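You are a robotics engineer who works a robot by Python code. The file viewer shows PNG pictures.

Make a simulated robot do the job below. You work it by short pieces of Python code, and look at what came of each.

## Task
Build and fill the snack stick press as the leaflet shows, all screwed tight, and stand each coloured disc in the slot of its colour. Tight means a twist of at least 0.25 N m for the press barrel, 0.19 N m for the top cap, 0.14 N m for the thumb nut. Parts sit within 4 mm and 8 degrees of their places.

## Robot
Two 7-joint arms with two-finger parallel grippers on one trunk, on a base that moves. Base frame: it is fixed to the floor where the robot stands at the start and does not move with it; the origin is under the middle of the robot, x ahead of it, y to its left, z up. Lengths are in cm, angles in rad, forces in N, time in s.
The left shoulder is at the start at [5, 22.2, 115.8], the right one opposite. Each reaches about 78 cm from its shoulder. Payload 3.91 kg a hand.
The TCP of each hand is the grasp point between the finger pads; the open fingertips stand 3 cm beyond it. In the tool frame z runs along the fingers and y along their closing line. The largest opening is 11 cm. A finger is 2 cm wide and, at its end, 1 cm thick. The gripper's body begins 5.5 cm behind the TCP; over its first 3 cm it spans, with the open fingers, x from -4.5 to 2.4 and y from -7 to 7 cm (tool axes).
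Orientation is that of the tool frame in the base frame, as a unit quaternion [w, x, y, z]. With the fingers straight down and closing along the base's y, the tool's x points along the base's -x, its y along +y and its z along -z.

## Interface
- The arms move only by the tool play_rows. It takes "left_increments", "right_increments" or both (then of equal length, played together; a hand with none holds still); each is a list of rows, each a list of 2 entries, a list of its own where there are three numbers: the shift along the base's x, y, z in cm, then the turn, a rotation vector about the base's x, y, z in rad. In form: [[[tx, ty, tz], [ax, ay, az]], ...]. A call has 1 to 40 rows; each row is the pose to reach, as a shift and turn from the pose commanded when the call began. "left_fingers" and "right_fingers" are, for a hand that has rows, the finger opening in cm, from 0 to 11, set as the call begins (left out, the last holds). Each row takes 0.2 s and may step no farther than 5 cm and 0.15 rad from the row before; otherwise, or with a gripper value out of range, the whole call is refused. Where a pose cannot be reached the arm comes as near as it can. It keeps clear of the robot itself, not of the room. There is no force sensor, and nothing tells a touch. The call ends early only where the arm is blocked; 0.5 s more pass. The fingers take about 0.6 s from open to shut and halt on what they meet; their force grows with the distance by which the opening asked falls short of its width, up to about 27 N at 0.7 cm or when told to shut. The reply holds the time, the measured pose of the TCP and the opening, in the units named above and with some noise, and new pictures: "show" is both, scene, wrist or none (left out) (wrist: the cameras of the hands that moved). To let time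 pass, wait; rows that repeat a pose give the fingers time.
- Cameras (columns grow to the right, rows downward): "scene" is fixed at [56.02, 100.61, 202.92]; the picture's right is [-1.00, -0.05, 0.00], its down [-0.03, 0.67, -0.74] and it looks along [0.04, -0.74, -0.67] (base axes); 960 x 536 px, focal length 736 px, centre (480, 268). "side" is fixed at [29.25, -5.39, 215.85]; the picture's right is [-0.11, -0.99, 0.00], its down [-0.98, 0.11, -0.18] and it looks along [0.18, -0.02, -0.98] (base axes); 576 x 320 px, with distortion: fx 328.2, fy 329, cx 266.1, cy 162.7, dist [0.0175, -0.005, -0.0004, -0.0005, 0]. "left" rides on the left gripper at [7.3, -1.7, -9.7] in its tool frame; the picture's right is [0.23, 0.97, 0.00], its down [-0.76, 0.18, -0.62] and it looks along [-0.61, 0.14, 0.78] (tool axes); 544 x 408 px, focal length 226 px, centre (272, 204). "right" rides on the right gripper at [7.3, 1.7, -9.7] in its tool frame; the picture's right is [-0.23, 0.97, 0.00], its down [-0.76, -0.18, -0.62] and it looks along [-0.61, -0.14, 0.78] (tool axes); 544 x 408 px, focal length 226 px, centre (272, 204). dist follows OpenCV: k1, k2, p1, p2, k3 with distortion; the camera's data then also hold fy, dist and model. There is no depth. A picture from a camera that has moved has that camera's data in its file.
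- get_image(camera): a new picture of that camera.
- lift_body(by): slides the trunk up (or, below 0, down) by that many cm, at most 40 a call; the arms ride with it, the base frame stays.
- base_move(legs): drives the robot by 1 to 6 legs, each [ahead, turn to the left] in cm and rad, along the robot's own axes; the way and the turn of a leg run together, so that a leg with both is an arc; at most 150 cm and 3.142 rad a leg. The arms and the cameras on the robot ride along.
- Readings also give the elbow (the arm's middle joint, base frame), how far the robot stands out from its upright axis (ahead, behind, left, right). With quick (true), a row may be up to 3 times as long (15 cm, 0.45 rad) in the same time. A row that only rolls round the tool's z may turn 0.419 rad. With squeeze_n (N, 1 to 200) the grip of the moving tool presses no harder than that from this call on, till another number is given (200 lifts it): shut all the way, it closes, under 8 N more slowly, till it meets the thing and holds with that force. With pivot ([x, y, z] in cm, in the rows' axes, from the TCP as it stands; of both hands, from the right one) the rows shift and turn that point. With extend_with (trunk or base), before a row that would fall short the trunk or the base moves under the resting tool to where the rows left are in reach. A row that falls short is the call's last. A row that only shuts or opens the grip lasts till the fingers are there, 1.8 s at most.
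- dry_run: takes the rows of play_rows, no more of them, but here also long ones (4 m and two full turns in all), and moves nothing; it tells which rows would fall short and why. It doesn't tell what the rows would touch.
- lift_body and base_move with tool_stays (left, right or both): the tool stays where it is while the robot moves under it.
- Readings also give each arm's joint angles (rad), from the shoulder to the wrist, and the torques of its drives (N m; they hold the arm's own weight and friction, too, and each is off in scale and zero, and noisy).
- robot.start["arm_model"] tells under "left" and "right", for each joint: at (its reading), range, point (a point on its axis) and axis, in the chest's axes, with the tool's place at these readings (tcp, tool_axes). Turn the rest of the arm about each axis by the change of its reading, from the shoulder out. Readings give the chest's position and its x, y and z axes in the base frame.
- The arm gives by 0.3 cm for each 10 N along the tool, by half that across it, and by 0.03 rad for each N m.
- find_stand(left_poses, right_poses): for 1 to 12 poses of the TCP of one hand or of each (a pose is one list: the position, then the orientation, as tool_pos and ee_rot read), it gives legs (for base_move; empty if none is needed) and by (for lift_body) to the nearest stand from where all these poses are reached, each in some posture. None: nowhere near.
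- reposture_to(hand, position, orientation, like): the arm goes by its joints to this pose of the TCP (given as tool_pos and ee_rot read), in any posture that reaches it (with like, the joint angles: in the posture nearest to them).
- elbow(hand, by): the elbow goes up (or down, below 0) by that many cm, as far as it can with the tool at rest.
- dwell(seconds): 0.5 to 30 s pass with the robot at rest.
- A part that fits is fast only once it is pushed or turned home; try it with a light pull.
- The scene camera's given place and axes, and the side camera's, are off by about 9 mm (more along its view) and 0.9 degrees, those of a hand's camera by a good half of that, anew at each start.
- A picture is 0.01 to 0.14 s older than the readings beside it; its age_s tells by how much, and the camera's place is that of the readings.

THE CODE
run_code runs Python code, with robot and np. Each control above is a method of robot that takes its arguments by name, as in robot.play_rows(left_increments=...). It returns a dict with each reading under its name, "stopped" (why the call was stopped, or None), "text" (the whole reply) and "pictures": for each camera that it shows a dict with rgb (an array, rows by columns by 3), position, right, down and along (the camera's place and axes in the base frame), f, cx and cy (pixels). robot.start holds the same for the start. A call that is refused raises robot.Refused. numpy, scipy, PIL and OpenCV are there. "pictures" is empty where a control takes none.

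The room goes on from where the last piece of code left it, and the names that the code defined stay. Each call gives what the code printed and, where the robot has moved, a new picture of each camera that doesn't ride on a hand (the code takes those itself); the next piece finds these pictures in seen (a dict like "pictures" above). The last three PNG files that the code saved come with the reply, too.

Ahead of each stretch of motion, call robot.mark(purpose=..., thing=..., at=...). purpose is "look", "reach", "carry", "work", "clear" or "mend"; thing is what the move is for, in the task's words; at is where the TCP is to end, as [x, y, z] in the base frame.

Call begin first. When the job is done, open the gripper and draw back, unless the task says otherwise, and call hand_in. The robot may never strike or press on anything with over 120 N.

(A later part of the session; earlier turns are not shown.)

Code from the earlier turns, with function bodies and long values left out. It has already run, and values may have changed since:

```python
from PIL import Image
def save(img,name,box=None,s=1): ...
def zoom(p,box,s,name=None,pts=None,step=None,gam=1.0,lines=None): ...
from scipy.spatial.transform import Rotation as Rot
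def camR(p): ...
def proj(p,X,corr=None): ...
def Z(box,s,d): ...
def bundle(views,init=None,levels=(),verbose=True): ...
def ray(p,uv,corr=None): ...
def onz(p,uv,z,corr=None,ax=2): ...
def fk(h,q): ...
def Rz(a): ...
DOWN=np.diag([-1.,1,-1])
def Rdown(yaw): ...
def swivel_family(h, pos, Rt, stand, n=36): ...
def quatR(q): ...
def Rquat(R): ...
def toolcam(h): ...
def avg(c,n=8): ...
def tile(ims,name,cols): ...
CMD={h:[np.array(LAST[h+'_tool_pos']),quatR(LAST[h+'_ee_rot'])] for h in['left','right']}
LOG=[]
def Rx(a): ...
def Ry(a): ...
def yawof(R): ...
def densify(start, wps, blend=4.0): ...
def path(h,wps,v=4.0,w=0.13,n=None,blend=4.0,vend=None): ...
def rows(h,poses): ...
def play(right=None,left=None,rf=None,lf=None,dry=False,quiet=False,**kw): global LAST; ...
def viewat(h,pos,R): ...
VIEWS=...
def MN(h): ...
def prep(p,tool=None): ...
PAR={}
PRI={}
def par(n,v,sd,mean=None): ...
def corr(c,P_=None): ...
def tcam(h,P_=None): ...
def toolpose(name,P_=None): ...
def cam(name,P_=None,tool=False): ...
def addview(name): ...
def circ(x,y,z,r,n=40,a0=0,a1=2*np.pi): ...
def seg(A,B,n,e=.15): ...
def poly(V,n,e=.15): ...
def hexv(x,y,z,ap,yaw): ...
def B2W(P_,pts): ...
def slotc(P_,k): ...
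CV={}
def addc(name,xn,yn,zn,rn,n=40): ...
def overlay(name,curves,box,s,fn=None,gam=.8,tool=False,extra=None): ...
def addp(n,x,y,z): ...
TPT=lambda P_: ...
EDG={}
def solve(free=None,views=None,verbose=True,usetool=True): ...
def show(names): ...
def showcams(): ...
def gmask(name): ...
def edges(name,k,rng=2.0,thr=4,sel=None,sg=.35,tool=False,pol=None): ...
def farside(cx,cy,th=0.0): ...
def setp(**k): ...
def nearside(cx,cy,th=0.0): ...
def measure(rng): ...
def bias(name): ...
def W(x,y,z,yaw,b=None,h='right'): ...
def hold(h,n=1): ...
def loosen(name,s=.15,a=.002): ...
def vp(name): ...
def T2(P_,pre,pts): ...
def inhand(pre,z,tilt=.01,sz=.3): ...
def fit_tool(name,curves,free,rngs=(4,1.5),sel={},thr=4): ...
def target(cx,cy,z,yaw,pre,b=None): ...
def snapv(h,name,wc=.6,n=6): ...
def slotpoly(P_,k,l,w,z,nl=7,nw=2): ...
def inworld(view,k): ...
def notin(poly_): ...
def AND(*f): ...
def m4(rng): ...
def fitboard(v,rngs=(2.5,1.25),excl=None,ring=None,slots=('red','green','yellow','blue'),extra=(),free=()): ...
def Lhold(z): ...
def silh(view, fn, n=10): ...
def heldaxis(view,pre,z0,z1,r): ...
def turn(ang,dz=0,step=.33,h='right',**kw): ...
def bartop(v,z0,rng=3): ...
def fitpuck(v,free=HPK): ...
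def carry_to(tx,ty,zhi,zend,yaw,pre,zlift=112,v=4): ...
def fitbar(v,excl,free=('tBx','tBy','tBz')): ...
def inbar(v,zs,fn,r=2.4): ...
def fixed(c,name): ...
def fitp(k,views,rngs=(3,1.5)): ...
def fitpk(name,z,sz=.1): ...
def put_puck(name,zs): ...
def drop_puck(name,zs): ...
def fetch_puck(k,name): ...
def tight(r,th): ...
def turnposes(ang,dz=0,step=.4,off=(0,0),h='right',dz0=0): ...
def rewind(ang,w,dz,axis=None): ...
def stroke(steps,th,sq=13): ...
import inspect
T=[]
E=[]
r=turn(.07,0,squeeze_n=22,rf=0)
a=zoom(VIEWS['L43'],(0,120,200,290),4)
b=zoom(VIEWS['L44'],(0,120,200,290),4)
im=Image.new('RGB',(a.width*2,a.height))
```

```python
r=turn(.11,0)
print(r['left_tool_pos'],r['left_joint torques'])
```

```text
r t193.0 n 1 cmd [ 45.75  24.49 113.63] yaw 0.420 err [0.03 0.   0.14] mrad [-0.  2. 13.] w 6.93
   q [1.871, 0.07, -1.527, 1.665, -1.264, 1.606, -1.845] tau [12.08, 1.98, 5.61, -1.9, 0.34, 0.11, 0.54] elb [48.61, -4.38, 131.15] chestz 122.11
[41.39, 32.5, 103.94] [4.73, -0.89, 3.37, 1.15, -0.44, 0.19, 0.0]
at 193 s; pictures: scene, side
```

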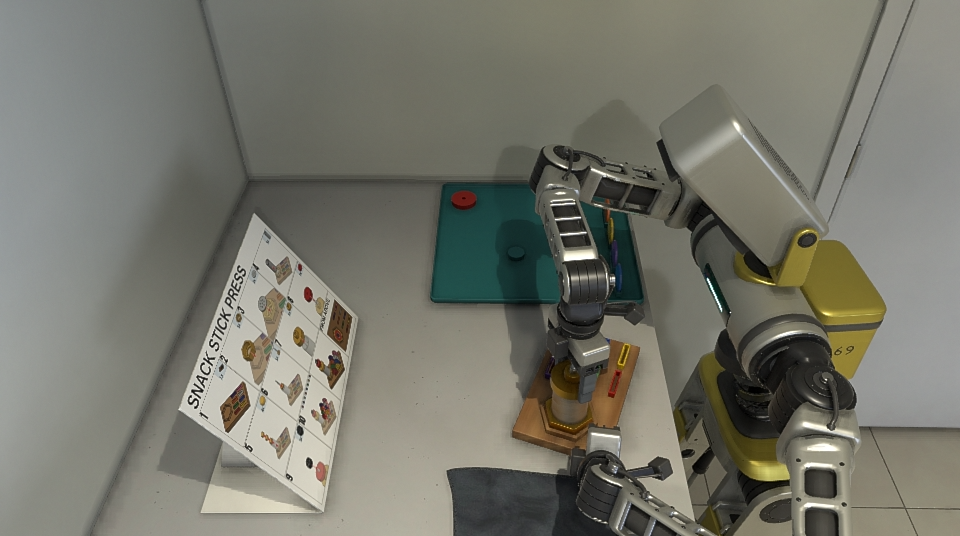

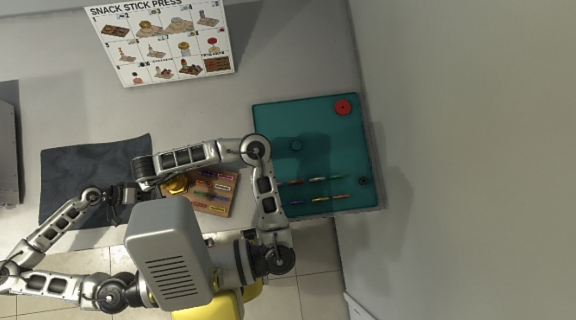

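```python
snapv('right','R45')
print(list(VIEWS.keys()))
for k,v in VIEWS.items():
    if 'T' in v and v['T'] is not None: print(k,np.round(v['T'][0],1),round(yawof(v['T'][1]),2))
p=avg('scene',12); SC=p
zoom(p,(170,200,370,520),4,'a.png')
import os; print(os.listdir('.'))
```

```text
['L2', 'R2', 'L0', 'R0', 'L1', 'R1', 'S0', 'D0', 'D1', 'R3', 'R4', 'L4', 'R5', 'L5', 'R6', 'L6', 'R7', 'R8', 'L8', 'R9', 'L9', 'R10', 'R11', 'R12', 'L12', 'L13', 'R13', 'L14', 'R14', 'L15', 'L16', 'L17', 'R17', 'L18', 'L19', 'L20', 'L21', 'R22', 'L22', 'R23', 'R24', 'R25', 'L25', 'R26', 'R27', 'R28', 'S2', 'D2', 'R29', 'R30', 'R31', 'R31a', 'R32', 'R33', 'R33a', 'R34', 'R35', 'R35a', 'R36', 'R37', 'R38', 'L38', 'R39', 'R40', 'R41', 'R42', 'R43', 'L43', 'L44', 'R44', 'R45']
L2 [ 41.2  39.5 110.5] -0.1
R2 [ 54.4 -10.2 113. ] 0.02
L0 [ 33.8   5.  133.1] 0.0
R0 [ 23.6 -14.9 128. ] -0.0
L1 [ 45.4  22.9 140. ] 0.12
R1 [ 37.8   1.9 134.9] 0.12
R3 [ 55.  -10.1 103.8] 0.02
R4 [ 45.8  24.5 107.9] -0.32
L4 [ 41.2  39.5 110.5] -0.1
R5 [ 45.9  24.5 105.7] -0.32
L5 [ 41.2  39.5 110.6] -0.1
R6 [ 55.2 -19.2 107. ] -0.0
L6 [ 41.2  39.5 110.6] -0.1
R7 [ 55.3 -19.2 103.4] -0.0
R8 [ 45.8  24.5 107.2] -0.0
L8 [ 41.2  39.5 110.6] -0.1
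R9 [ 45.9  24.5 106.7] -0.0
L9 [ 41.2  39.5 110.6] -0.1
R10 [ 66.4 -10.  113.3] -0.0
R11 [ 66.4  -9.9 108.7] -0.0
R12 [ 45.9  24.5 113.6] 1.35
L12 [ 41.4  32.4 104. ] -0.11
L13 [ 41.4  32.4 104. ] -0.11
R13 [ 46.   24.5 112.9] 1.35
L14 [ 41.4  32.4 104. ] -0.11
R14 [ 45.9  24.3 112.4] 1.35
L15 [ 41.4  32.4 104. ] -0.11
L16 [ 41.4  32.4 104. ] -0.11
L17 [ 41.4  32.4 104. ] -0.11
R17 [ 45.9  24.5 111.8] 1.2
L18 [ 41.4  32.4 104. ] -0.11
L19 [ 41.4  32.4 104. ] -0.11
L20 [ 41.4  32.4 104. ] -0.11
L21 [ 41.4  32.4 104. ] -0.11
R22 [ 45.9  24.4 111.3] -0.75
L22 [ 41.4  32.4 104. ] -0.11
R23 [ 50.1 -30.7 105. ] -0.95
R24 [ 50.  -30.7 103.2] -0.95
R25 [ 45.8  24.5 115.7] -0.95
L25 [ 41.4  32.4 104. ] -0.11
R26 [ 45.7  24.5 114.8] -0.95
R27 [ 57.6 -30.5 103. ] -0.95
R28 [ 45.8  24.6 114.9] -0.95
R29 [ 57.5 -29.9 102.7] -0.95
R30 [ 57.5 -29.9 104.2] -0.95
R31 [ 45.8  24.5 114.8] -0.95
R31a [ 45.8  24.5 114.8] -0.95
R32 [ 50.3 -39.2 102.8] -0.95
R33 [ 45.8  24.5 114.8] -0.95
R33a [ 45.8  24.6 114.9] -0.95
R34 [ 57.8 -39.  102.8] -0.95
R35 [ 45.8  24.5 114.8] -0.95
R35a [ 45.8  24.5 114.8] -0.95
R36 [ 66.7 -18.8 107.1] -0.3
R37 [ 66.7 -18.8 105.9] -0.3
R38 [ 45.8  24.5 118.5] 0.6
L38 [ 41.4  32.4 104. ] -0.11
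R39 [ 45.8  24.4 114.4] 0.6
R40 [ 48.1 -20.7 109.5] -0.0
R41 [ 48.2 -20.7 102.9] -0.0
R42 [ 45.9  24.6 119.6] 1.35
R43 [ 45.9  24.6 115.9] 1.35
L43 [ 41.4  32.4 104. ] -0.11
L44 [ 41.3  32.4 103.8] -0.11
R44 [ 45.8  24.5 113.6] 0.54
R45 [ 45.8  24.5 113.7] 0.43
['leaf2.png', 'now.json', '.link', 'r.png', 'leaf.png', '.new', 'a.png', '.mark', 'c.png', 's.png', '.shown', 'l.png', 'printed.txt', 'left.png', 'pics', 'side.png', 'b.png', 'right.png']
at 193 s; pictures: a.png
```

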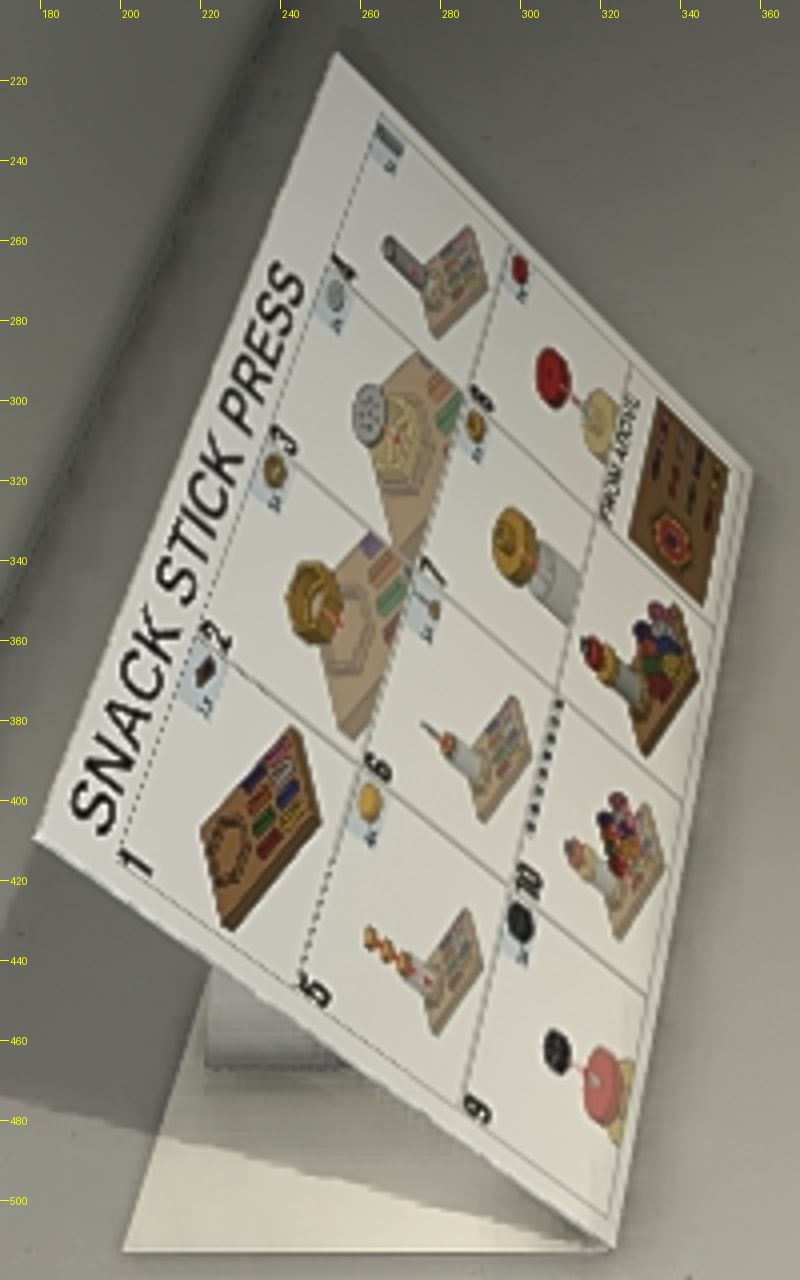

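View /tmp/leaf2.png

```text
The path /tmp/leaf2.png does not exist. Please provide a valid path.
```

```python
print(os.getcwd())
print({k:round(float(v),2) for k,v in PAR.items() if not (k[0] in 'RLSD' and '_' in k and k[1].isdigit())})
ims=[]
for v in VIEWS:
    if VIEWS[v]['cam']!='right': continue
    c=cam(v)
    for nm,X in (('knob',[PAR['knobx'],PAR['knoby'],100.7]),('nut',[39.7,-40.95,101])):
        Y=np.array(X)-c['position']
        if Y@c['along']<3: continue
        u=proj(c,np.array(X))
        if 15<u[0]<530 and 15<u[1]<260: print(v,nm,np.round(u),round(np.linalg.norm(Y),1), list(EDG.get(v,{}).keys()) if v in('R23','R32','R34') else '')
Image.open('leaf2.png').save('b.png')
```

```text
/workdir/runs/start0
{'scene0': 0.16, 'scene1': -0.02, 'scene2': -0.28, 'scene3': 0.01, 'scene4': -0.01, 'scene5': 0.01, 'side0': 0.06, 'side1': 0.24, 'side2': -0.8, 'side3': -0.0, 'side4': -0.0, 'side5': -0.01, 'left0': 0.0, 'left1': -0.07, 'left2': 1.51, 'left3': -0.01, 'left4': -0.01, 'left5': -0.0, 'right0': 0.0, 'right1': 0.09, 'right2': 0.18, 'right3': 0.0, 'right4': -0.0, 'right5': -0.0, 'bx': 45.87, 'by': 24.51, 'byaw': -0.32, 'zb': 101.33, 'bw': 7.97, 'by0': -20.12, 'by1': 5.73, 'zp': 102.38, 'pin': 3.73, 'pout': 4.34, 'sx0': 0.04, 'sdx': 3.82, 'sy0': -9.47, 'sdy': -6.83, 'zs': 102.47, 'rx': 55.01, 'ry': -10.15, 'ryaw': 0.02, 'rz': 101.69, 'rap': 3.61, 'rin': 3.01, 'rhole': 2.1, 'zt': 99.55, 'diex': 55.27, 'diey': -19.14, 'diez': 100.87, 'dier': 2.87, 'capx': 48.08, 'capy': -20.66, 'capz': 101.2, 'capr': 3.51, 'knobx': 67.72, 'knoby': -37.8, 'knobz': 100.69, 'knobr': 2.94, 'nutx': 39.76, 'nuty': -41.0, 'nutz': 101.64, 'nutr': 1.25, 'barrelx': 66.4, 'barrely': -9.91, 'barrelz': 108.94, 'barrelr': 2.94, 'bossz': 102.46, 'bossr': 1.39, 'capholer': 0.67, 'barrelri':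 2.59, 'puckz': 100.9, 'puckr': 2.33, 'pFRx': 57.76, 'pFRy': -38.99, 'pFLx': 57.43, 'pFLy': -29.91, 'pNRx': 50.3, 'pNRy': -39.19, 'pNLx': 50.06, 'pNLy': -30.7, 'z0': 99.5, 'pucktop': 100.67, 'rodx': 66.56, 'rody': -18.72, 'rodz': 108.24, 'fw': 0.96, 'fz': 2.98, 'fo': 5.57, 'scx': 2.36, 'scz': -6.42, 'sc1': 2.5, 'sc2': 4.56, 'puckzb': 99.74, 'hrx': -0.06, 'hry': 0.03, 'hrz': 2.11, 'hra': 0.01, 'hrb': -0.01, 'hrw': 0.0, 'slo': 2.72, 'swo': 0.58, 'sli': 2.39, 'swi': 0.38, 'rh': 2.13, 'rBx': 45.87, 'rBy': 24.49, 'rBz': 103.61, 'rByaw': -0.31, 'dieth': 0.3, 'hdx': -0.0, 'hdy': 0.0, 'hdz': 2.55, 'hda': -0.0, 'hdb': -0.0, 'hdw': -0.0, 'dBx': 45.88, 'dBy': 24.52, 'dBz': 102.1, 'pisx': 66.68, 'pisy': -18.78, 'pisz': 100.32, 'pisr': 2.58, 'shz': 105.6, 'shr': 0.55, 'hbx': -0.06, 'hby': 0.02, 'hbz': -0.16, 'hba': -0.0, 'hbb': -0.01, 'hbw': -0.0, 'bh': 9.58, 'rCx': 45.97, 'rCy': 24.41, 'rCz': 103.55, 'rCyaw': -0.32, 'tBx': 45.86, 'tBy': 24.44, 'tBz': 111.69, 'pr': 2.4, 'hpx': -0.01, 'hpy': 0.01, 'hpz': 1.97, 'hpa': 0.0, 'hpb': 0.0, 'hpw': 0.0, 'rodr': 0.6, 'studr': 0.4, 'rtz': 108.2, 'hqx': -0.02, 'hqy': -0.01, 'hqz': 5.62, 'hqa': -0.0, 'hqb': 0.0, 'hqw': 0.0, 'hqr': 2.56, 'hsh': 5.38, 'hrt': 7.93, 'hqt': 0.75, 'barrelrs': 2.95, 'hcx': 0.09, 'hcy': 0.0, 'hcz': 1.75, 'hca': -0.0, 'hcb': 0.01, 'hcw': 0.0, 'caph': 1.62}
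R2 knob [108. 250.] 41.8 
R0 nut [167. 204.] 51.4 
R1 knob [136. 223.] 70.3 
R1 nut [ 49. 118.] 62.3 
R10 knob [ 48. 188.] 37.7 
R23 nut [109. 223.] 23.1 []
R24 nut [ 96. 240.] 22.0 
R32 knob [494. 240.] 23.9 []
R32 nut [ 76. 144.] 16.3 []
R34 knob [414. 213.] 18.1 []
R36 knob [121. 241.] 28.9 
R37 knob [115. 251.] 28.1
at 193 s; pictures: b.png
```

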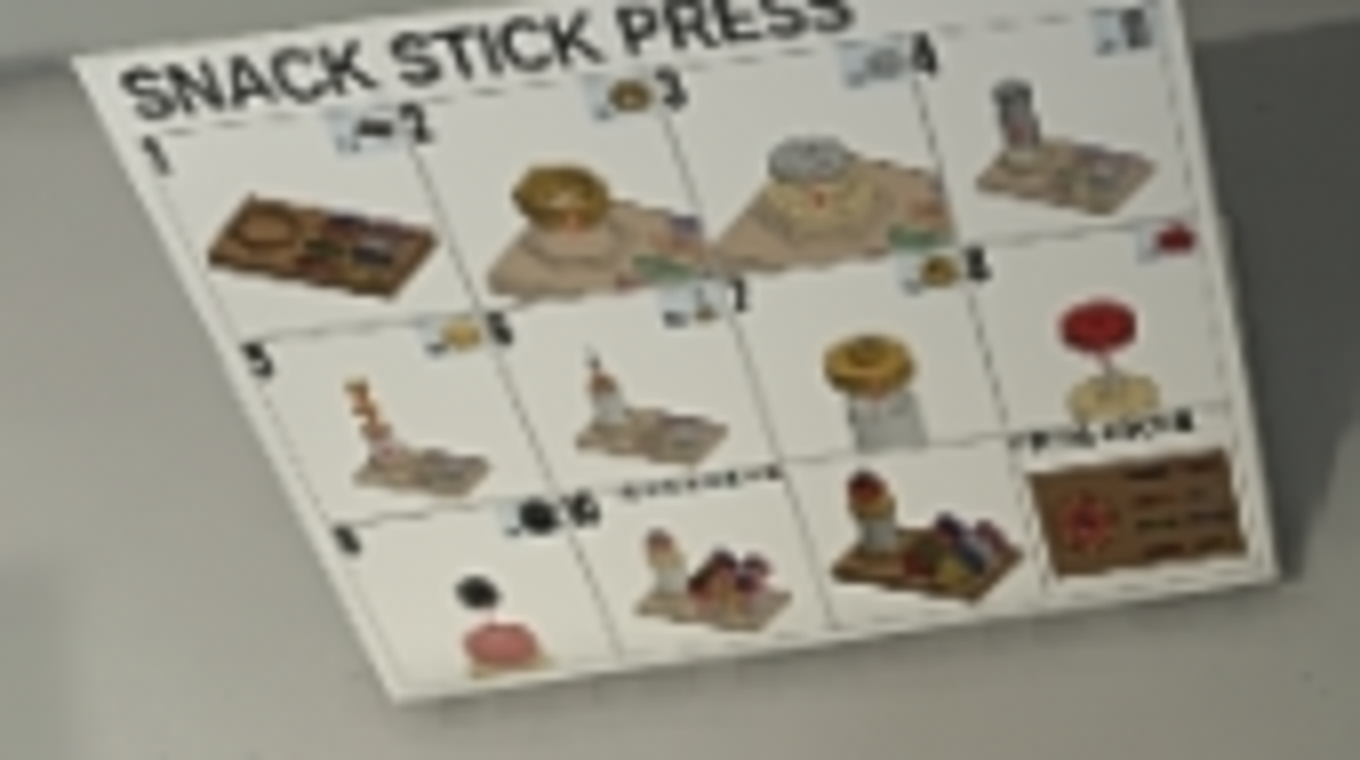

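```python
ims=[overlay('R34',['knob','knobbot'],(350,160,480,260),6,gam=.7),overlay('R32',['knob','knobbot'],(430,190,544,290),6,gam=.7),
     overlay('R32',['nut'],(30,100,130,190),7,gam=.55),overlay('R23',['nut'],(70,185,150,260),8,gam=.55)]
tile(ims,'a.png',2)
zoom(VIEWS['R45'],(200,110,350,260),7,'b.png',gam=.8)
```

```text
at 193 s; pictures: a.png, b.png
```

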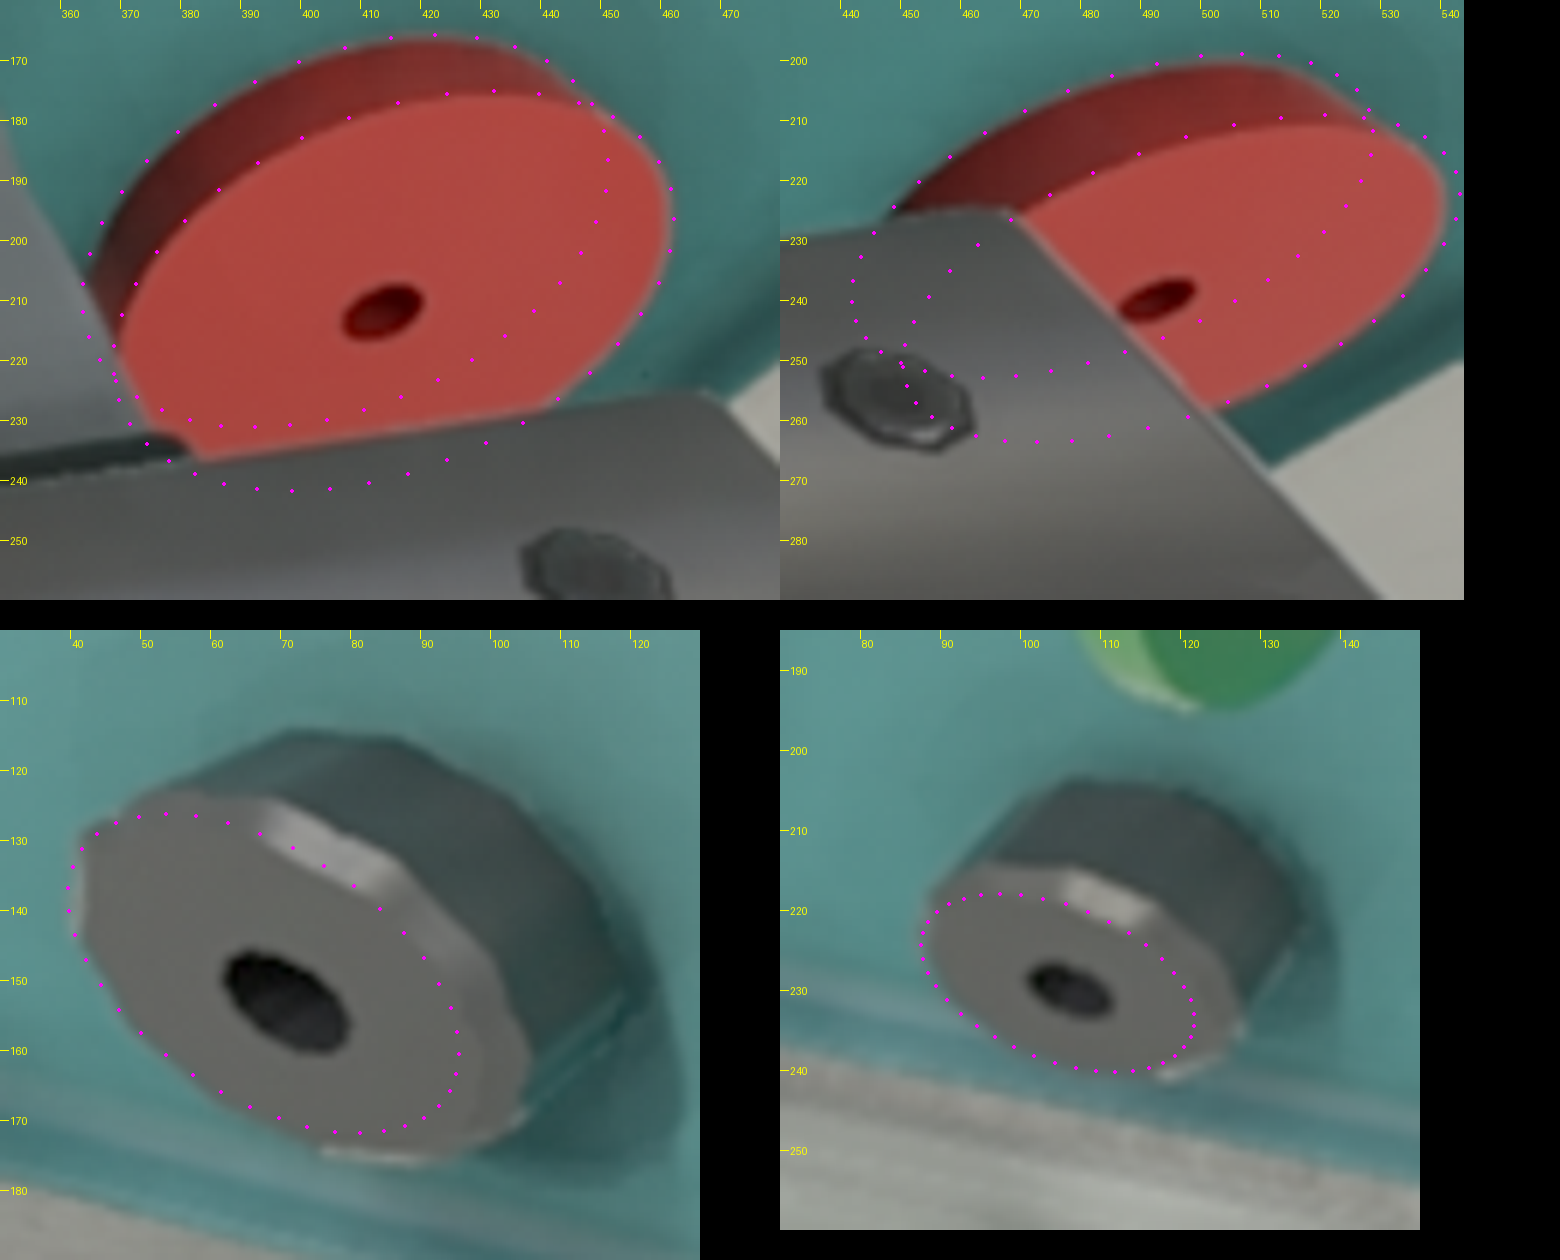

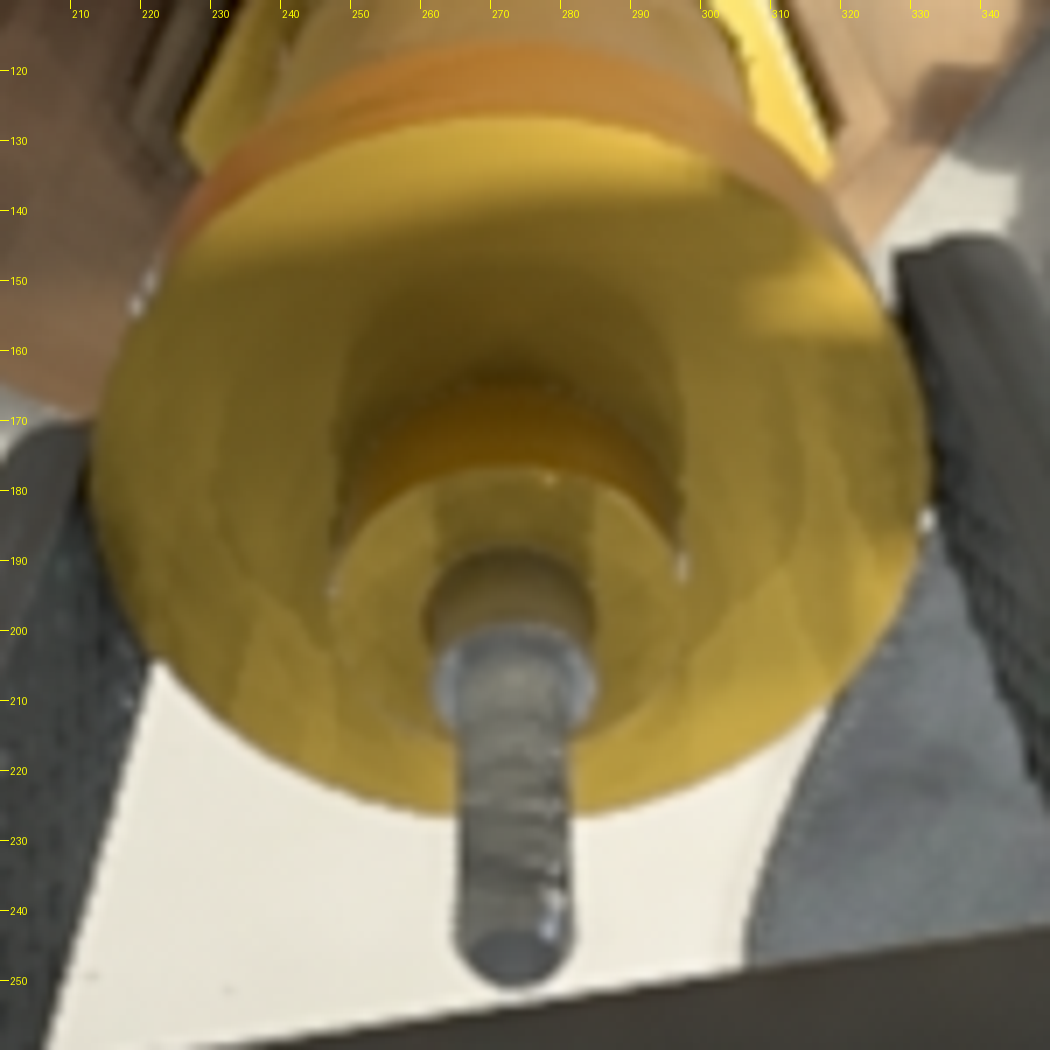

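```python
par('khr',.43,.1); par('nhr',.4,.1); par('nutR',1.55,.2); par('nutw',0,.5); par('nutzc',101.4,.3)
CV['khole']=lambda P_: circ(P_['knobx'],P_['knoby'],P_['knobz'],P_['khr'],20)
CV['nhole']=lambda P_: circ(P_['nutx'],P_['nuty'],P_['nutz'],P_['nhr'],20)
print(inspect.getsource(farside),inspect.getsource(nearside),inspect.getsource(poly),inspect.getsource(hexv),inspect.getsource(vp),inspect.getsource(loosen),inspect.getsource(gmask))
print([ (v,list(EDG.get(v,{}).keys()), [PRI.get(f'{v}_{i}',(0,None))[1] for i in (0,3)]) for v in ('R23','R24','R32','R34','R36','R37','R10')])
print(PRI['knobx'],PRI['nutx'],PRI['nutz'])
```

```text
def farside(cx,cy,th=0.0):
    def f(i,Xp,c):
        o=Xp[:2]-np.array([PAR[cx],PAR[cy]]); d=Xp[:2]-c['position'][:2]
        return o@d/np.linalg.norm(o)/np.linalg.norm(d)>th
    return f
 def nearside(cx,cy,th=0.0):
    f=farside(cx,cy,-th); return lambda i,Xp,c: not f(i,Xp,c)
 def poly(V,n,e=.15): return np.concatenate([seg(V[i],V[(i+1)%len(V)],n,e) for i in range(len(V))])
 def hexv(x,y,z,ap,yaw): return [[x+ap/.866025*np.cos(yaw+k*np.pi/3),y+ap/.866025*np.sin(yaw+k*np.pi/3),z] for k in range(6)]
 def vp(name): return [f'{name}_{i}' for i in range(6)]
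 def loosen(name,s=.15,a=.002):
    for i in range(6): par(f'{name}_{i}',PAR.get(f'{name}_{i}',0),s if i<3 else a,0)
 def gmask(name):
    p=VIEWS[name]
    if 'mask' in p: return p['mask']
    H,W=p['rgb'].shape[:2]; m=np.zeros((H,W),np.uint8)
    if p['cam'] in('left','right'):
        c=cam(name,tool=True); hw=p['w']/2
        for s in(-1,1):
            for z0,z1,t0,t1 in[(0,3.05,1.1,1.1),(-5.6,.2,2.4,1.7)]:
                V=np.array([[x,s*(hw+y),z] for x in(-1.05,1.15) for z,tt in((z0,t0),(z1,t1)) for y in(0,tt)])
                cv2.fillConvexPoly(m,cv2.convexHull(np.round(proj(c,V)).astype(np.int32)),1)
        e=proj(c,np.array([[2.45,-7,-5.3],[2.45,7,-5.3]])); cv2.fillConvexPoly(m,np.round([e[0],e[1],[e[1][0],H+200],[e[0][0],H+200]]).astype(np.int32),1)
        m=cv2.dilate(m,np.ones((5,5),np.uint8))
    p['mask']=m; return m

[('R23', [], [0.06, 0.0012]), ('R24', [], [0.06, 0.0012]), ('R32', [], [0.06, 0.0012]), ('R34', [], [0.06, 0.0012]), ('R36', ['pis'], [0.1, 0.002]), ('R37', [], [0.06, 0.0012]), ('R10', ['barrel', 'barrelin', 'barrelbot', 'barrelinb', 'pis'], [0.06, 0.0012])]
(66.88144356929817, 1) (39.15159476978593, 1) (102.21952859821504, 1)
at 193 s; pictures: none, as the robot has not moved
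```

```python
def dodec(x,y,z,R,w): return [[x+R*np.cos(w+k*np.pi/6),y+R*np.sin(w+k*np.pi/6),z] for k in range(12)]
CV['nutb']=lambda P_: poly(dodec(P_['nutx'],P_['nuty'],P_['zt'],P_['nutR'],P_['nutw']),3,.25)
CV['nutc']=lambda P_: poly(dodec(P_['nutx'],P_['nuty'],P_['nutzc'],P_['nutR'],P_['nutw']),3,.25)
c=cam('R32')
q=onz(c,np.array([[72,114.3],[87,115.5],[103,124],[114,139],[119.5,152]]),99.55); print(q)
h=onz(c,np.array([[71,153.]]),101.64); print(h, onz(cam('R23'),np.array([[106.3,230.2]]),101.64))
d=q[:,:2]-h[0,:2]; print(np.linalg.norm(d,axis=1),np.arctan2(d[:,1],d[:,0])%(np.pi/6))
for v in('R32','R34'):
    for rng in(2.5,):
        edges(v,'knob',rng=rng,thr=8); edges(v,'knobbot',rng=rng,thr=8,sel=nearside('knobx','knoby',.3)); edges(v,'khole',rng=2,thr=8)
solve(free=['knobx','knoby','knobz','knobr','khr']+vp('R32')+vp('R34'),views=['R32','R34']); show(['knobx','knoby','knobz','knobr','khr'])
```

```text
[[ 38.73 -40.14  99.55]
 [ 39.49 -39.9   99.55]
 [ 40.29 -40.08  99.55]
 [ 40.85 -40.81  99.55]
 [ 41.14 -41.59  99.55]]
[[ 39.86 -41.1  101.64]] [[ 39.86 -41.04 101.64]]
[1.48 1.26 1.11 1.03 1.37] [0.34 0.3  0.12 0.29 0.16]
R32/knobbot:0.3 R34/knob:1.0 R34/knobbot:0.3 R34/khole:0.2
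knobx=67.725±0.071, knoby=-37.846±0.051, knobz=100.669±0.016, knobr=2.901±0.017, khr=0.424±0.006
at 193 s; pictures: none, as the robot has not moved
```

```python
for z in (100.8,101.0,101.2,101.4): print(z,onz(c,np.array([[71,153.]]),z), onz(cam('R23'),np.array([[106.3,230.2]]),z))
par('nutx',39.6,.5);par('nuty',-41.45,.5);par('nutz',101.2,.5);par('nutzc',101.0,.3);par('nutR',1.55,.2)
d=q[:,:2]-[39.6,-41.45]; print(np.linalg.norm(d,axis=1),np.arctan2(d[:,1],d[:,0])%(np.pi/6))
par('nutw',.05,.3)
tile([overlay('R32',['nhole','nutb','nutc'],(30,100,130,190),7,gam=.55),overlay('R23',['nhole','nutb','nutc'],(70,185,150,260),8,gam=.55)],'a.png',2)
```

```text
100.8 [[ 39.26 -41.78 100.8 ]] [[ 39.37 -42.14 100.8 ]]
101.0 [[ 39.4  -41.62 101.  ]] [[ 39.49 -41.88 101.  ]]
101.2 [[ 39.55 -41.46 101.2 ]] [[ 39.6  -41.62 101.2 ]]
101.4 [[ 39.69 -41.29 101.4 ]] [[ 39.72 -41.35 101.4 ]]
[1.57 1.56 1.54 1.4  1.55] [0.06 0.07 0.06 0.47 0.44]
at 193 s; pictures: a.png
```

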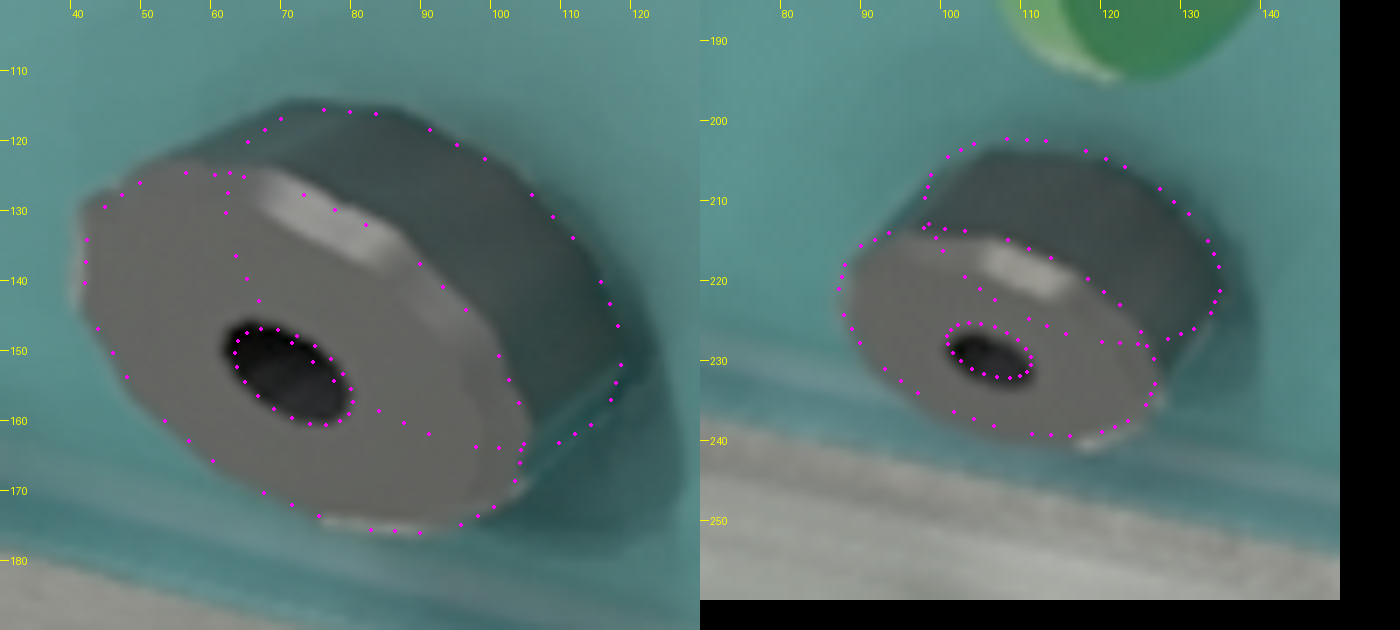

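```python
for rng in(2.5,1.25):
    for v in('R32','R23'):
        edges(v,'nhole',rng=rng,thr=5); edges(v,'nutb',rng=rng,thr=5,sel=nearside('nutx','nuty',.35)); edges(v,'nutc',rng=rng,thr=4)
    solve(free=['nutx','nuty','nutz','nutR','nhr','nutw','nutzc']+vp('R32')+vp('R23'),views=['R32','R23'])
show(['nutx','nuty','nutz','nutR','nhr','nutw','nutzc'])
# stud, in the world
par('stx',45.83,.15);par('sty',24.48,.15);par('stz',116.9,.3);par('stsh',114.3,.3);par('cx2',45.83,.1);par('cy2',24.48,.1);par('cz2',112.0,.3);par('bz2',113.3,.3);par('str',.39,.05);par('stsr',.6,.05)
CV['stT']=lambda P_: circ(P_['stx'],P_['sty'],P_['stz'],P_['str'],20)
CV['stS']=lambda P_: circ(P_['stx'],P_['sty'],P_['stsh'],P_['stsr'],20)
CV['capT']=lambda P_: circ(P_['cx2'],P_['cy2'],P_['cz2'],P_['capr'],40)
CV['bossT']=lambda P_: circ(P_['cx2'],P_['cy2'],P_['bz2'],P_['bossr'],24)
def studsil(v): return silh(v,lambda P_:(np.array([P_['stx'],P_['sty'],P_['stsh']+.8]),np.array([P_['stx'],P_['sty'],P_['stz']-.1]),P_['str']),8)
CV['stsil45']=studsil('R45')
tile([overlay('R32',['nhole','nutb','nutc'],(30,100,130,190),7,gam=.55),overlay('R45',['stT','stS','capT','bossT','stsil45'],(205,115,345,255),6)],'a.png',2)
```

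```text
R23/nhole:0.8 R23/nutb:3.3 R23/nutc:2.2 R32/knobbot:0.4 R32/nhole:0.5 R32/nutb:0.4 R32/nutc:2.0
R23/nhole:0.7 R23/nutb:1.3 R23/nutc:1.2 R32/knobbot:0.3 R32/nhole:0.5 R32/nutb:0.4 R32/nutc:1.2
nutx=39.608±0.049, nuty=-41.448±0.041, nutz=101.203±0.011, nutR=1.594±0.006, nhr=0.424±0.004, nutw=0.004±0.018, nutzc=100.997±0.010
at 193 s; pictures: a.png
```

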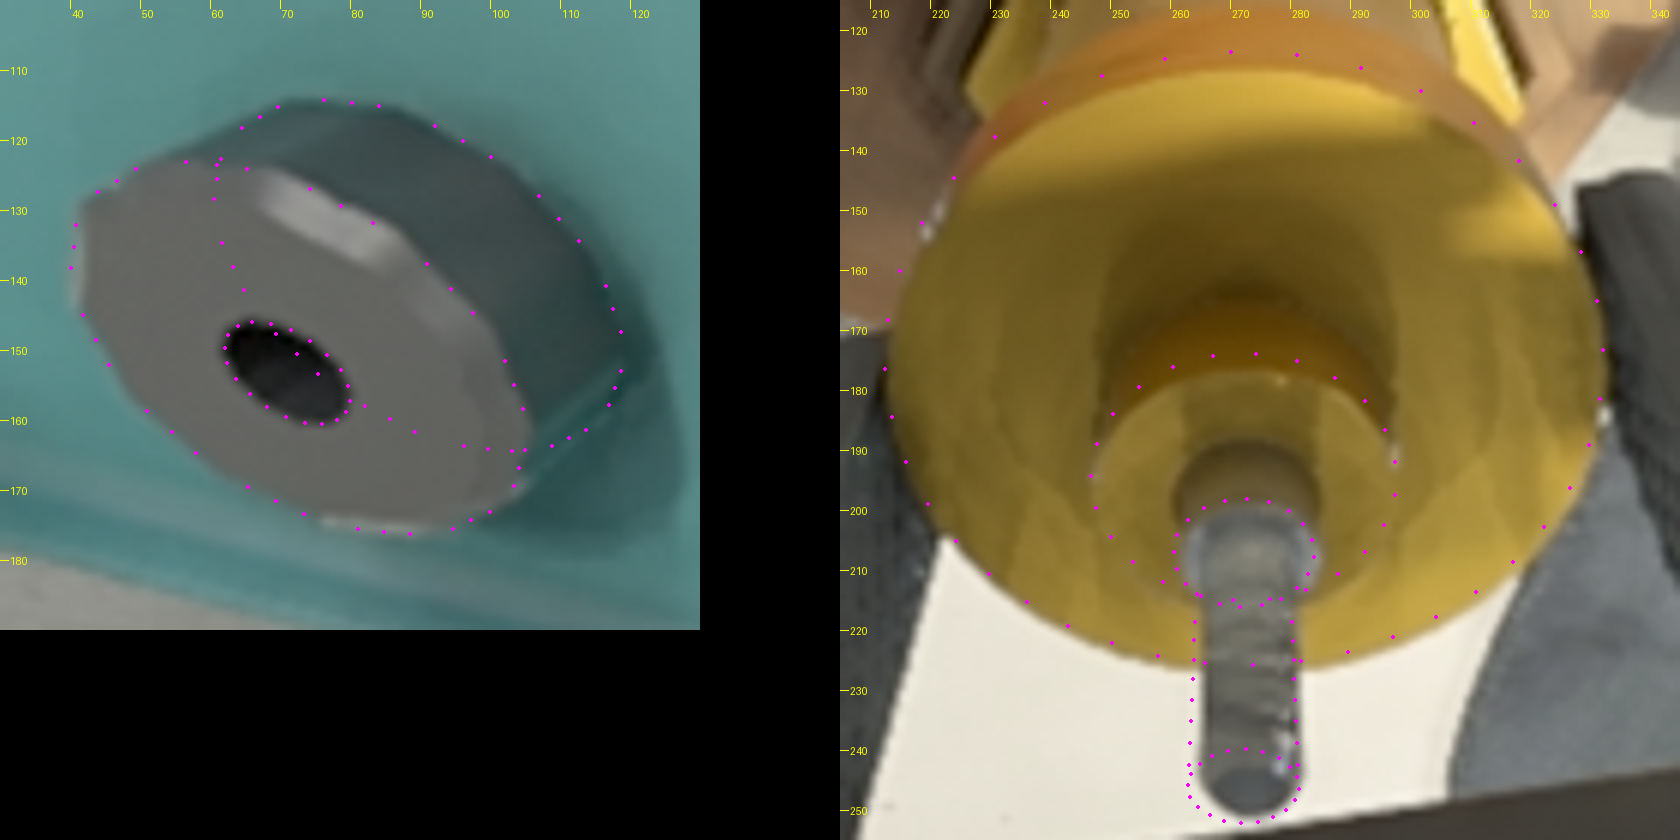

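```python
par('cx2',45.85,.04);par('cy2',24.46,.04);par('cz2',112.2,.3);par('bz2',113.5,.3);par('str2',.31,.05);par('stsr',.55,.05)
CV['stT']=lambda P_: circ(P_['stx'],P_['sty'],P_['stz'],P_['str2'],20)
CV['stsil44']=studsil('R44')
PAR['sty']=24.5
for rng in(2.5,1.25):
    for v in('R45','R44'):
        edges(v,'capT',rng=rng,thr=6); edges(v,'bossT',rng=rng,thr=4,sel=nearside('cx2','cy2',.2)); edges(v,'stS',rng=min(rng,1.75),thr=4,sel=nearside('stx','sty',-.3))
        edges(v,'stsil'+v[1:],rng=min(rng,2),thr=6); edges(v,'stT',rng=min(rng,2),thr=5,sel=farside('stx','sty',.7))
        edges(v,'board',rng=rng,thr=8,sg=.6,sel=notin((200,100,544,408)))
        for k in('pink','white','green','orange','purple'): edges(v,'so_'+k,rng=1.25,thr=6); edges(v,'si_'+k,rng=1.25,thr=6)
    solve(free=['stx','sty','stz','stsh','cx2','cy2','cz2','bz2','str','stsr']+vp('R44')+vp('R45'),views=['R44','R45'],verbose=rng<2)
show(['stx','sty','stz','stsh','cx2','cy2','cz2','bz2','str','stsr']); print(bias('R44'),bias('R45'))
tile([overlay('R44',['stT','stS','capT','bossT','stsil44'],(235,165,315,255),9),overlay('R45',['stT','stS','capT','bossT','stsil45'],(235,165,315,255),9)],'a.png',2)
```

```text
Traceback (most recent call last):
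  File "code89", line 9, in <module>
    edges(v,'board',rng=rng,thr=8,sg=.6,sel=notin((200,100,544,408)))
    ~~~~~^^^^^^^^^^^^^^^^^^^^^^^^^^^^^^^^^^^^^^^^^^^^^^^^^^^^^^^^^^^^
  File "code16", line 20, in edges
    if sel is not None and not sel(i,Xc[i,0],c): continue
                               ~~~^^^^^^^^^^^^^
  File "code21", line 12, in <lambda>
    return lambda i,Xp,c: cv2.pointPolygonTest(np.float32(poly_),tuple(map(float,proj(c,Xp))),False)<0
                          ~~~~~~~~~~~~~~~~~~~~^^^^^^^^^^^^^^^^^^^^^^^^^^^^^^^^^^^^^^^^^^^^^^^^^^^^^^
cv2.error: OpenCV(4.12.0) /io/opencv/modules/imgproc/src/geometry.cpp:105: error: (-215:Assertion failed) total >= 0 && (depth == CV_32S || depth == CV_32F) in function 'pointPolygonTest'
at 193 s; pictures: none, as the robot has not moved
```

```python
def boxp(x0,y0,x1,y1): return [(x0,y0),(x1,y0),(x1,y1),(x0,y1)]
for rng in(2.5,1.25):
    for v in('R45','R44'):
        edges(v,'capT',rng=rng,thr=6); edges(v,'bossT',rng=rng,thr=4,sel=nearside('cx2','cy2',.2)); edges(v,'stS',rng=min(rng,1.75),thr=4,sel=nearside('stx','sty',-.3))
        edges(v,'stsil'+v[1:],rng=min(rng,2),thr=6); edges(v,'stT',rng=min(rng,2),thr=5,sel=farside('stx','sty',.7))
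        edges(v,'board',rng=rng,thr=8,sg=.6,sel=notin(boxp(200,80,544,408)))
        for k in('pink','white','green','orange','purple'): edges(v,'so_'+k,rng=1.25,thr=6); edges(v,'si_'+k,rng=1.25,thr=6)
    solve(free=['stx','sty','stz','stsh','cx2','cy2','cz2','bz2','str','stsr']+vp('R44')+vp('R45'),views=['R44','R45'],verbose=rng<2)
show(['stx','sty','stz','stsh','cx2','cy2','cz2','bz2','str','stsr']); print(bias('R44'),bias('R45'))
tile([overlay('R44',['stT','stS','capT','bossT','stsil44'],(235,165,315,255),9),overlay('R45',['stT','stS','capT','bossT','stsil45'],(235,165,315,255),9)],'a.png',2)
```

```text
R44/capT:1.2 R44/bossT:0.4 R44/stS:0.6 R44/stsil44:0.6 R44/board:1.0 R44/so_pink:0.7 R44/si_pink:0.7 R44/so_white:0.7 R44/si_white:0.9 R44/so_green:0.3 R44/si_green:0.3 R44/so_orange:0.7 R44/si_orange:0.7 R44/so_purple:1.2 R44/si_purple:1.0 R45/capT:1.1 R45/bossT:0.8 R45/stS:0.8 R45/stsil45:0.6 R45/board:1.1 R45/so_pink:0.8 R45/si_pink:0.9 R45/so_white:0.6 R45/si_white:0.8 R45/so_green:0.3 R45/si_green:0.5 R45/so_orange:0.7 R45/si_orange:0.6 R45/so_purple:1.2 R45/si_purple:1.0
stx=45.819±0.079, sty=24.474±0.023, stz=116.899±0.300, stsh=114.305±0.101, cx2=45.899±0.012, cy2=24.470±0.009, cz2=112.079±0.019, bz2=113.345±0.022, str=0.381±0.005, stsr=0.600±0.009
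(array([ 0.04, -0.07,  0.04]), array([-0.  ,  0.  ,  0.01])) (array([ 0.  , -0.08,  0.06]), array([-0.  ,  0.  ,  0.01]))
at 193 s; pictures: a.png
```

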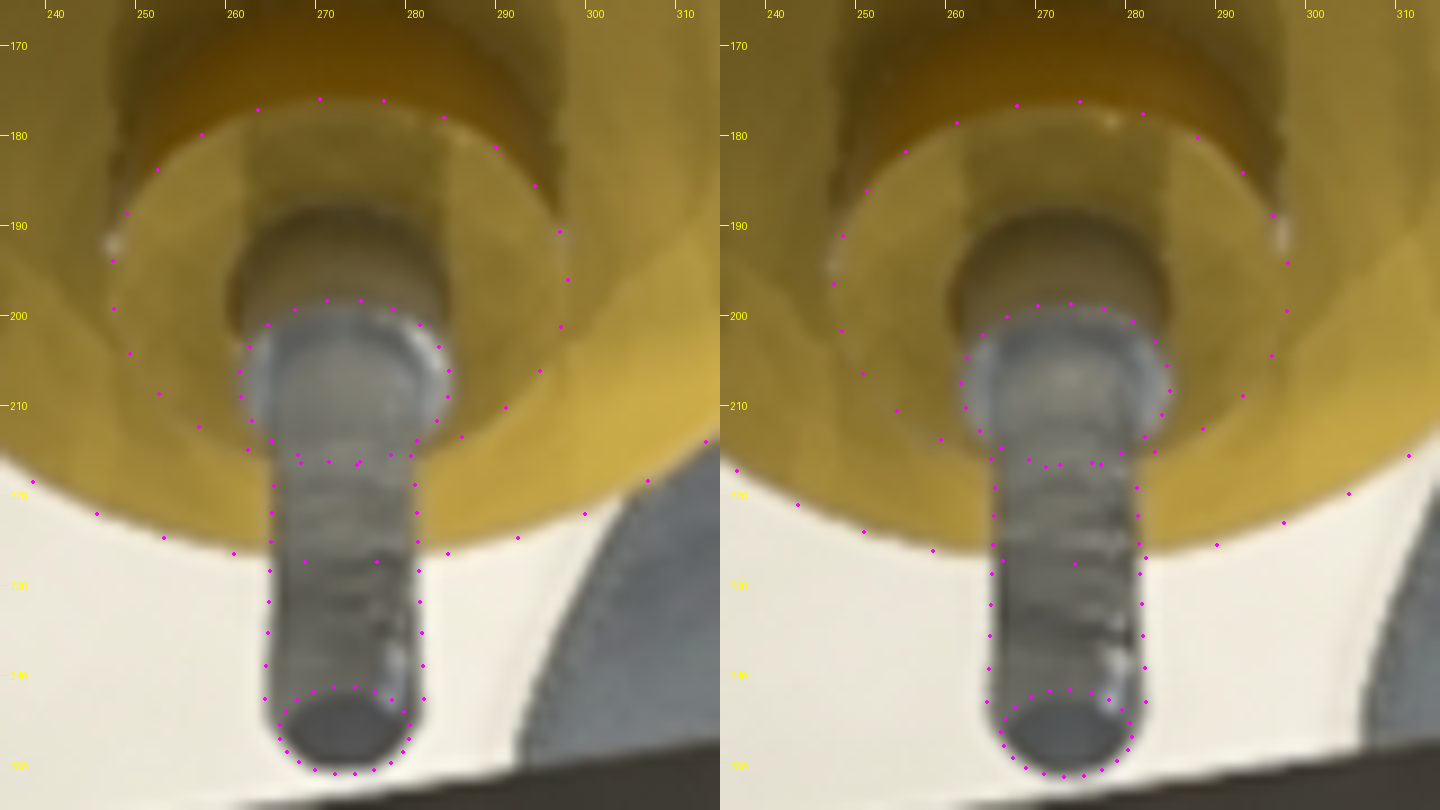

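```python
def fingerbox(x,y,z,yaw,w,t=1.15):
    R=Rdown(yaw); out=[]
    for s in(-1,1):
        V=np.array([[-1.05,s*w/2,3],[1.1,s*w/2,3],[1.1,s*(w/2+t),3],[-1.05,s*(w/2+t),3]])@R.T+[x,y,z]
        out.append(poly(V,5,0)[:,0])
    return np.concatenate(out)
fb=fingerbox(67.72,-37.85,102.6,-.95,7.2)
ims=[overlay(v,['knob'],b,s,extra=fb,gam=.7) for v,b,s in(('R34',(330,120,544,280),3.5),('R36',(50,180,190,290),5),('R10',(0,130,130,250),5),('S0',(425,175,505,225),9))]
tile(ims,'a.png',2)
print(onz(cam('R32'),np.array([[512,267.],[543,250.]]),99.6), onz(cam('R34'),np.array([[472,226.],[480,218.]]),99.6))
RLk=Rz(-0.1)@Rx(-np.pi/2)@DOWN@Rz(np.pi/2); print(RLk)
print(robot.start['arm_model']['left'])
```

```text
[[ 74.57 -40.18  99.6 ]
 [ 74.67 -37.57  99.6 ]] [[ 74.13 -37.72  99.6 ]
 [ 73.95 -36.89  99.6 ]]
[[-0.   1.  -0.1]
 [ 0.  -0.1 -1. ]
 [-1.  -0.  -0. ]]
{'at': [2.45777, 0.2721, -1.55003, 1.2795, -0.7648, 2.00992, -1.9333], 'range': [[-1.15192, 2.96706], [-0.40143, 2.56563], [-2.56563, 2.56563], [0.03491, 2.51327], [-2.86234, 2.86234], [-2.00713, 2.00713], [-3.00197, 3.00197]], 'point': [[5.0, 15.78, 0.0], [5.0, 22.22, 0.0], [10.43, 24.62, 6.67], [23.42, 28.3, 22.66], [27.46, 21.58, 27.9], [33.77, 5.02, 36.25], [33.76, 5.01, 30.75]], 'axis': [[0.0, -1.0, 0.0], [-0.7752, 0.0, 0.6318], [-0.6085, -0.2688, -0.7466], [0.7785, -0.0199, -0.6273], [-0.322, 0.8452, -0.4265], [0.9347, 0.3554, -0.0014], [0.0008, 0.0018, 1.0]], 'slides': [False, False, False, False, False, False, False], 'tcp': [33.75, 4.99, 17.25], 'tool_axes': [[-1.0, -0.0009, 0.0008], [-0.0009, 1.0, -0.0018], [-0.0008, -0.0018, -1.0]]}
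at 193 s; pictures: a.png
```

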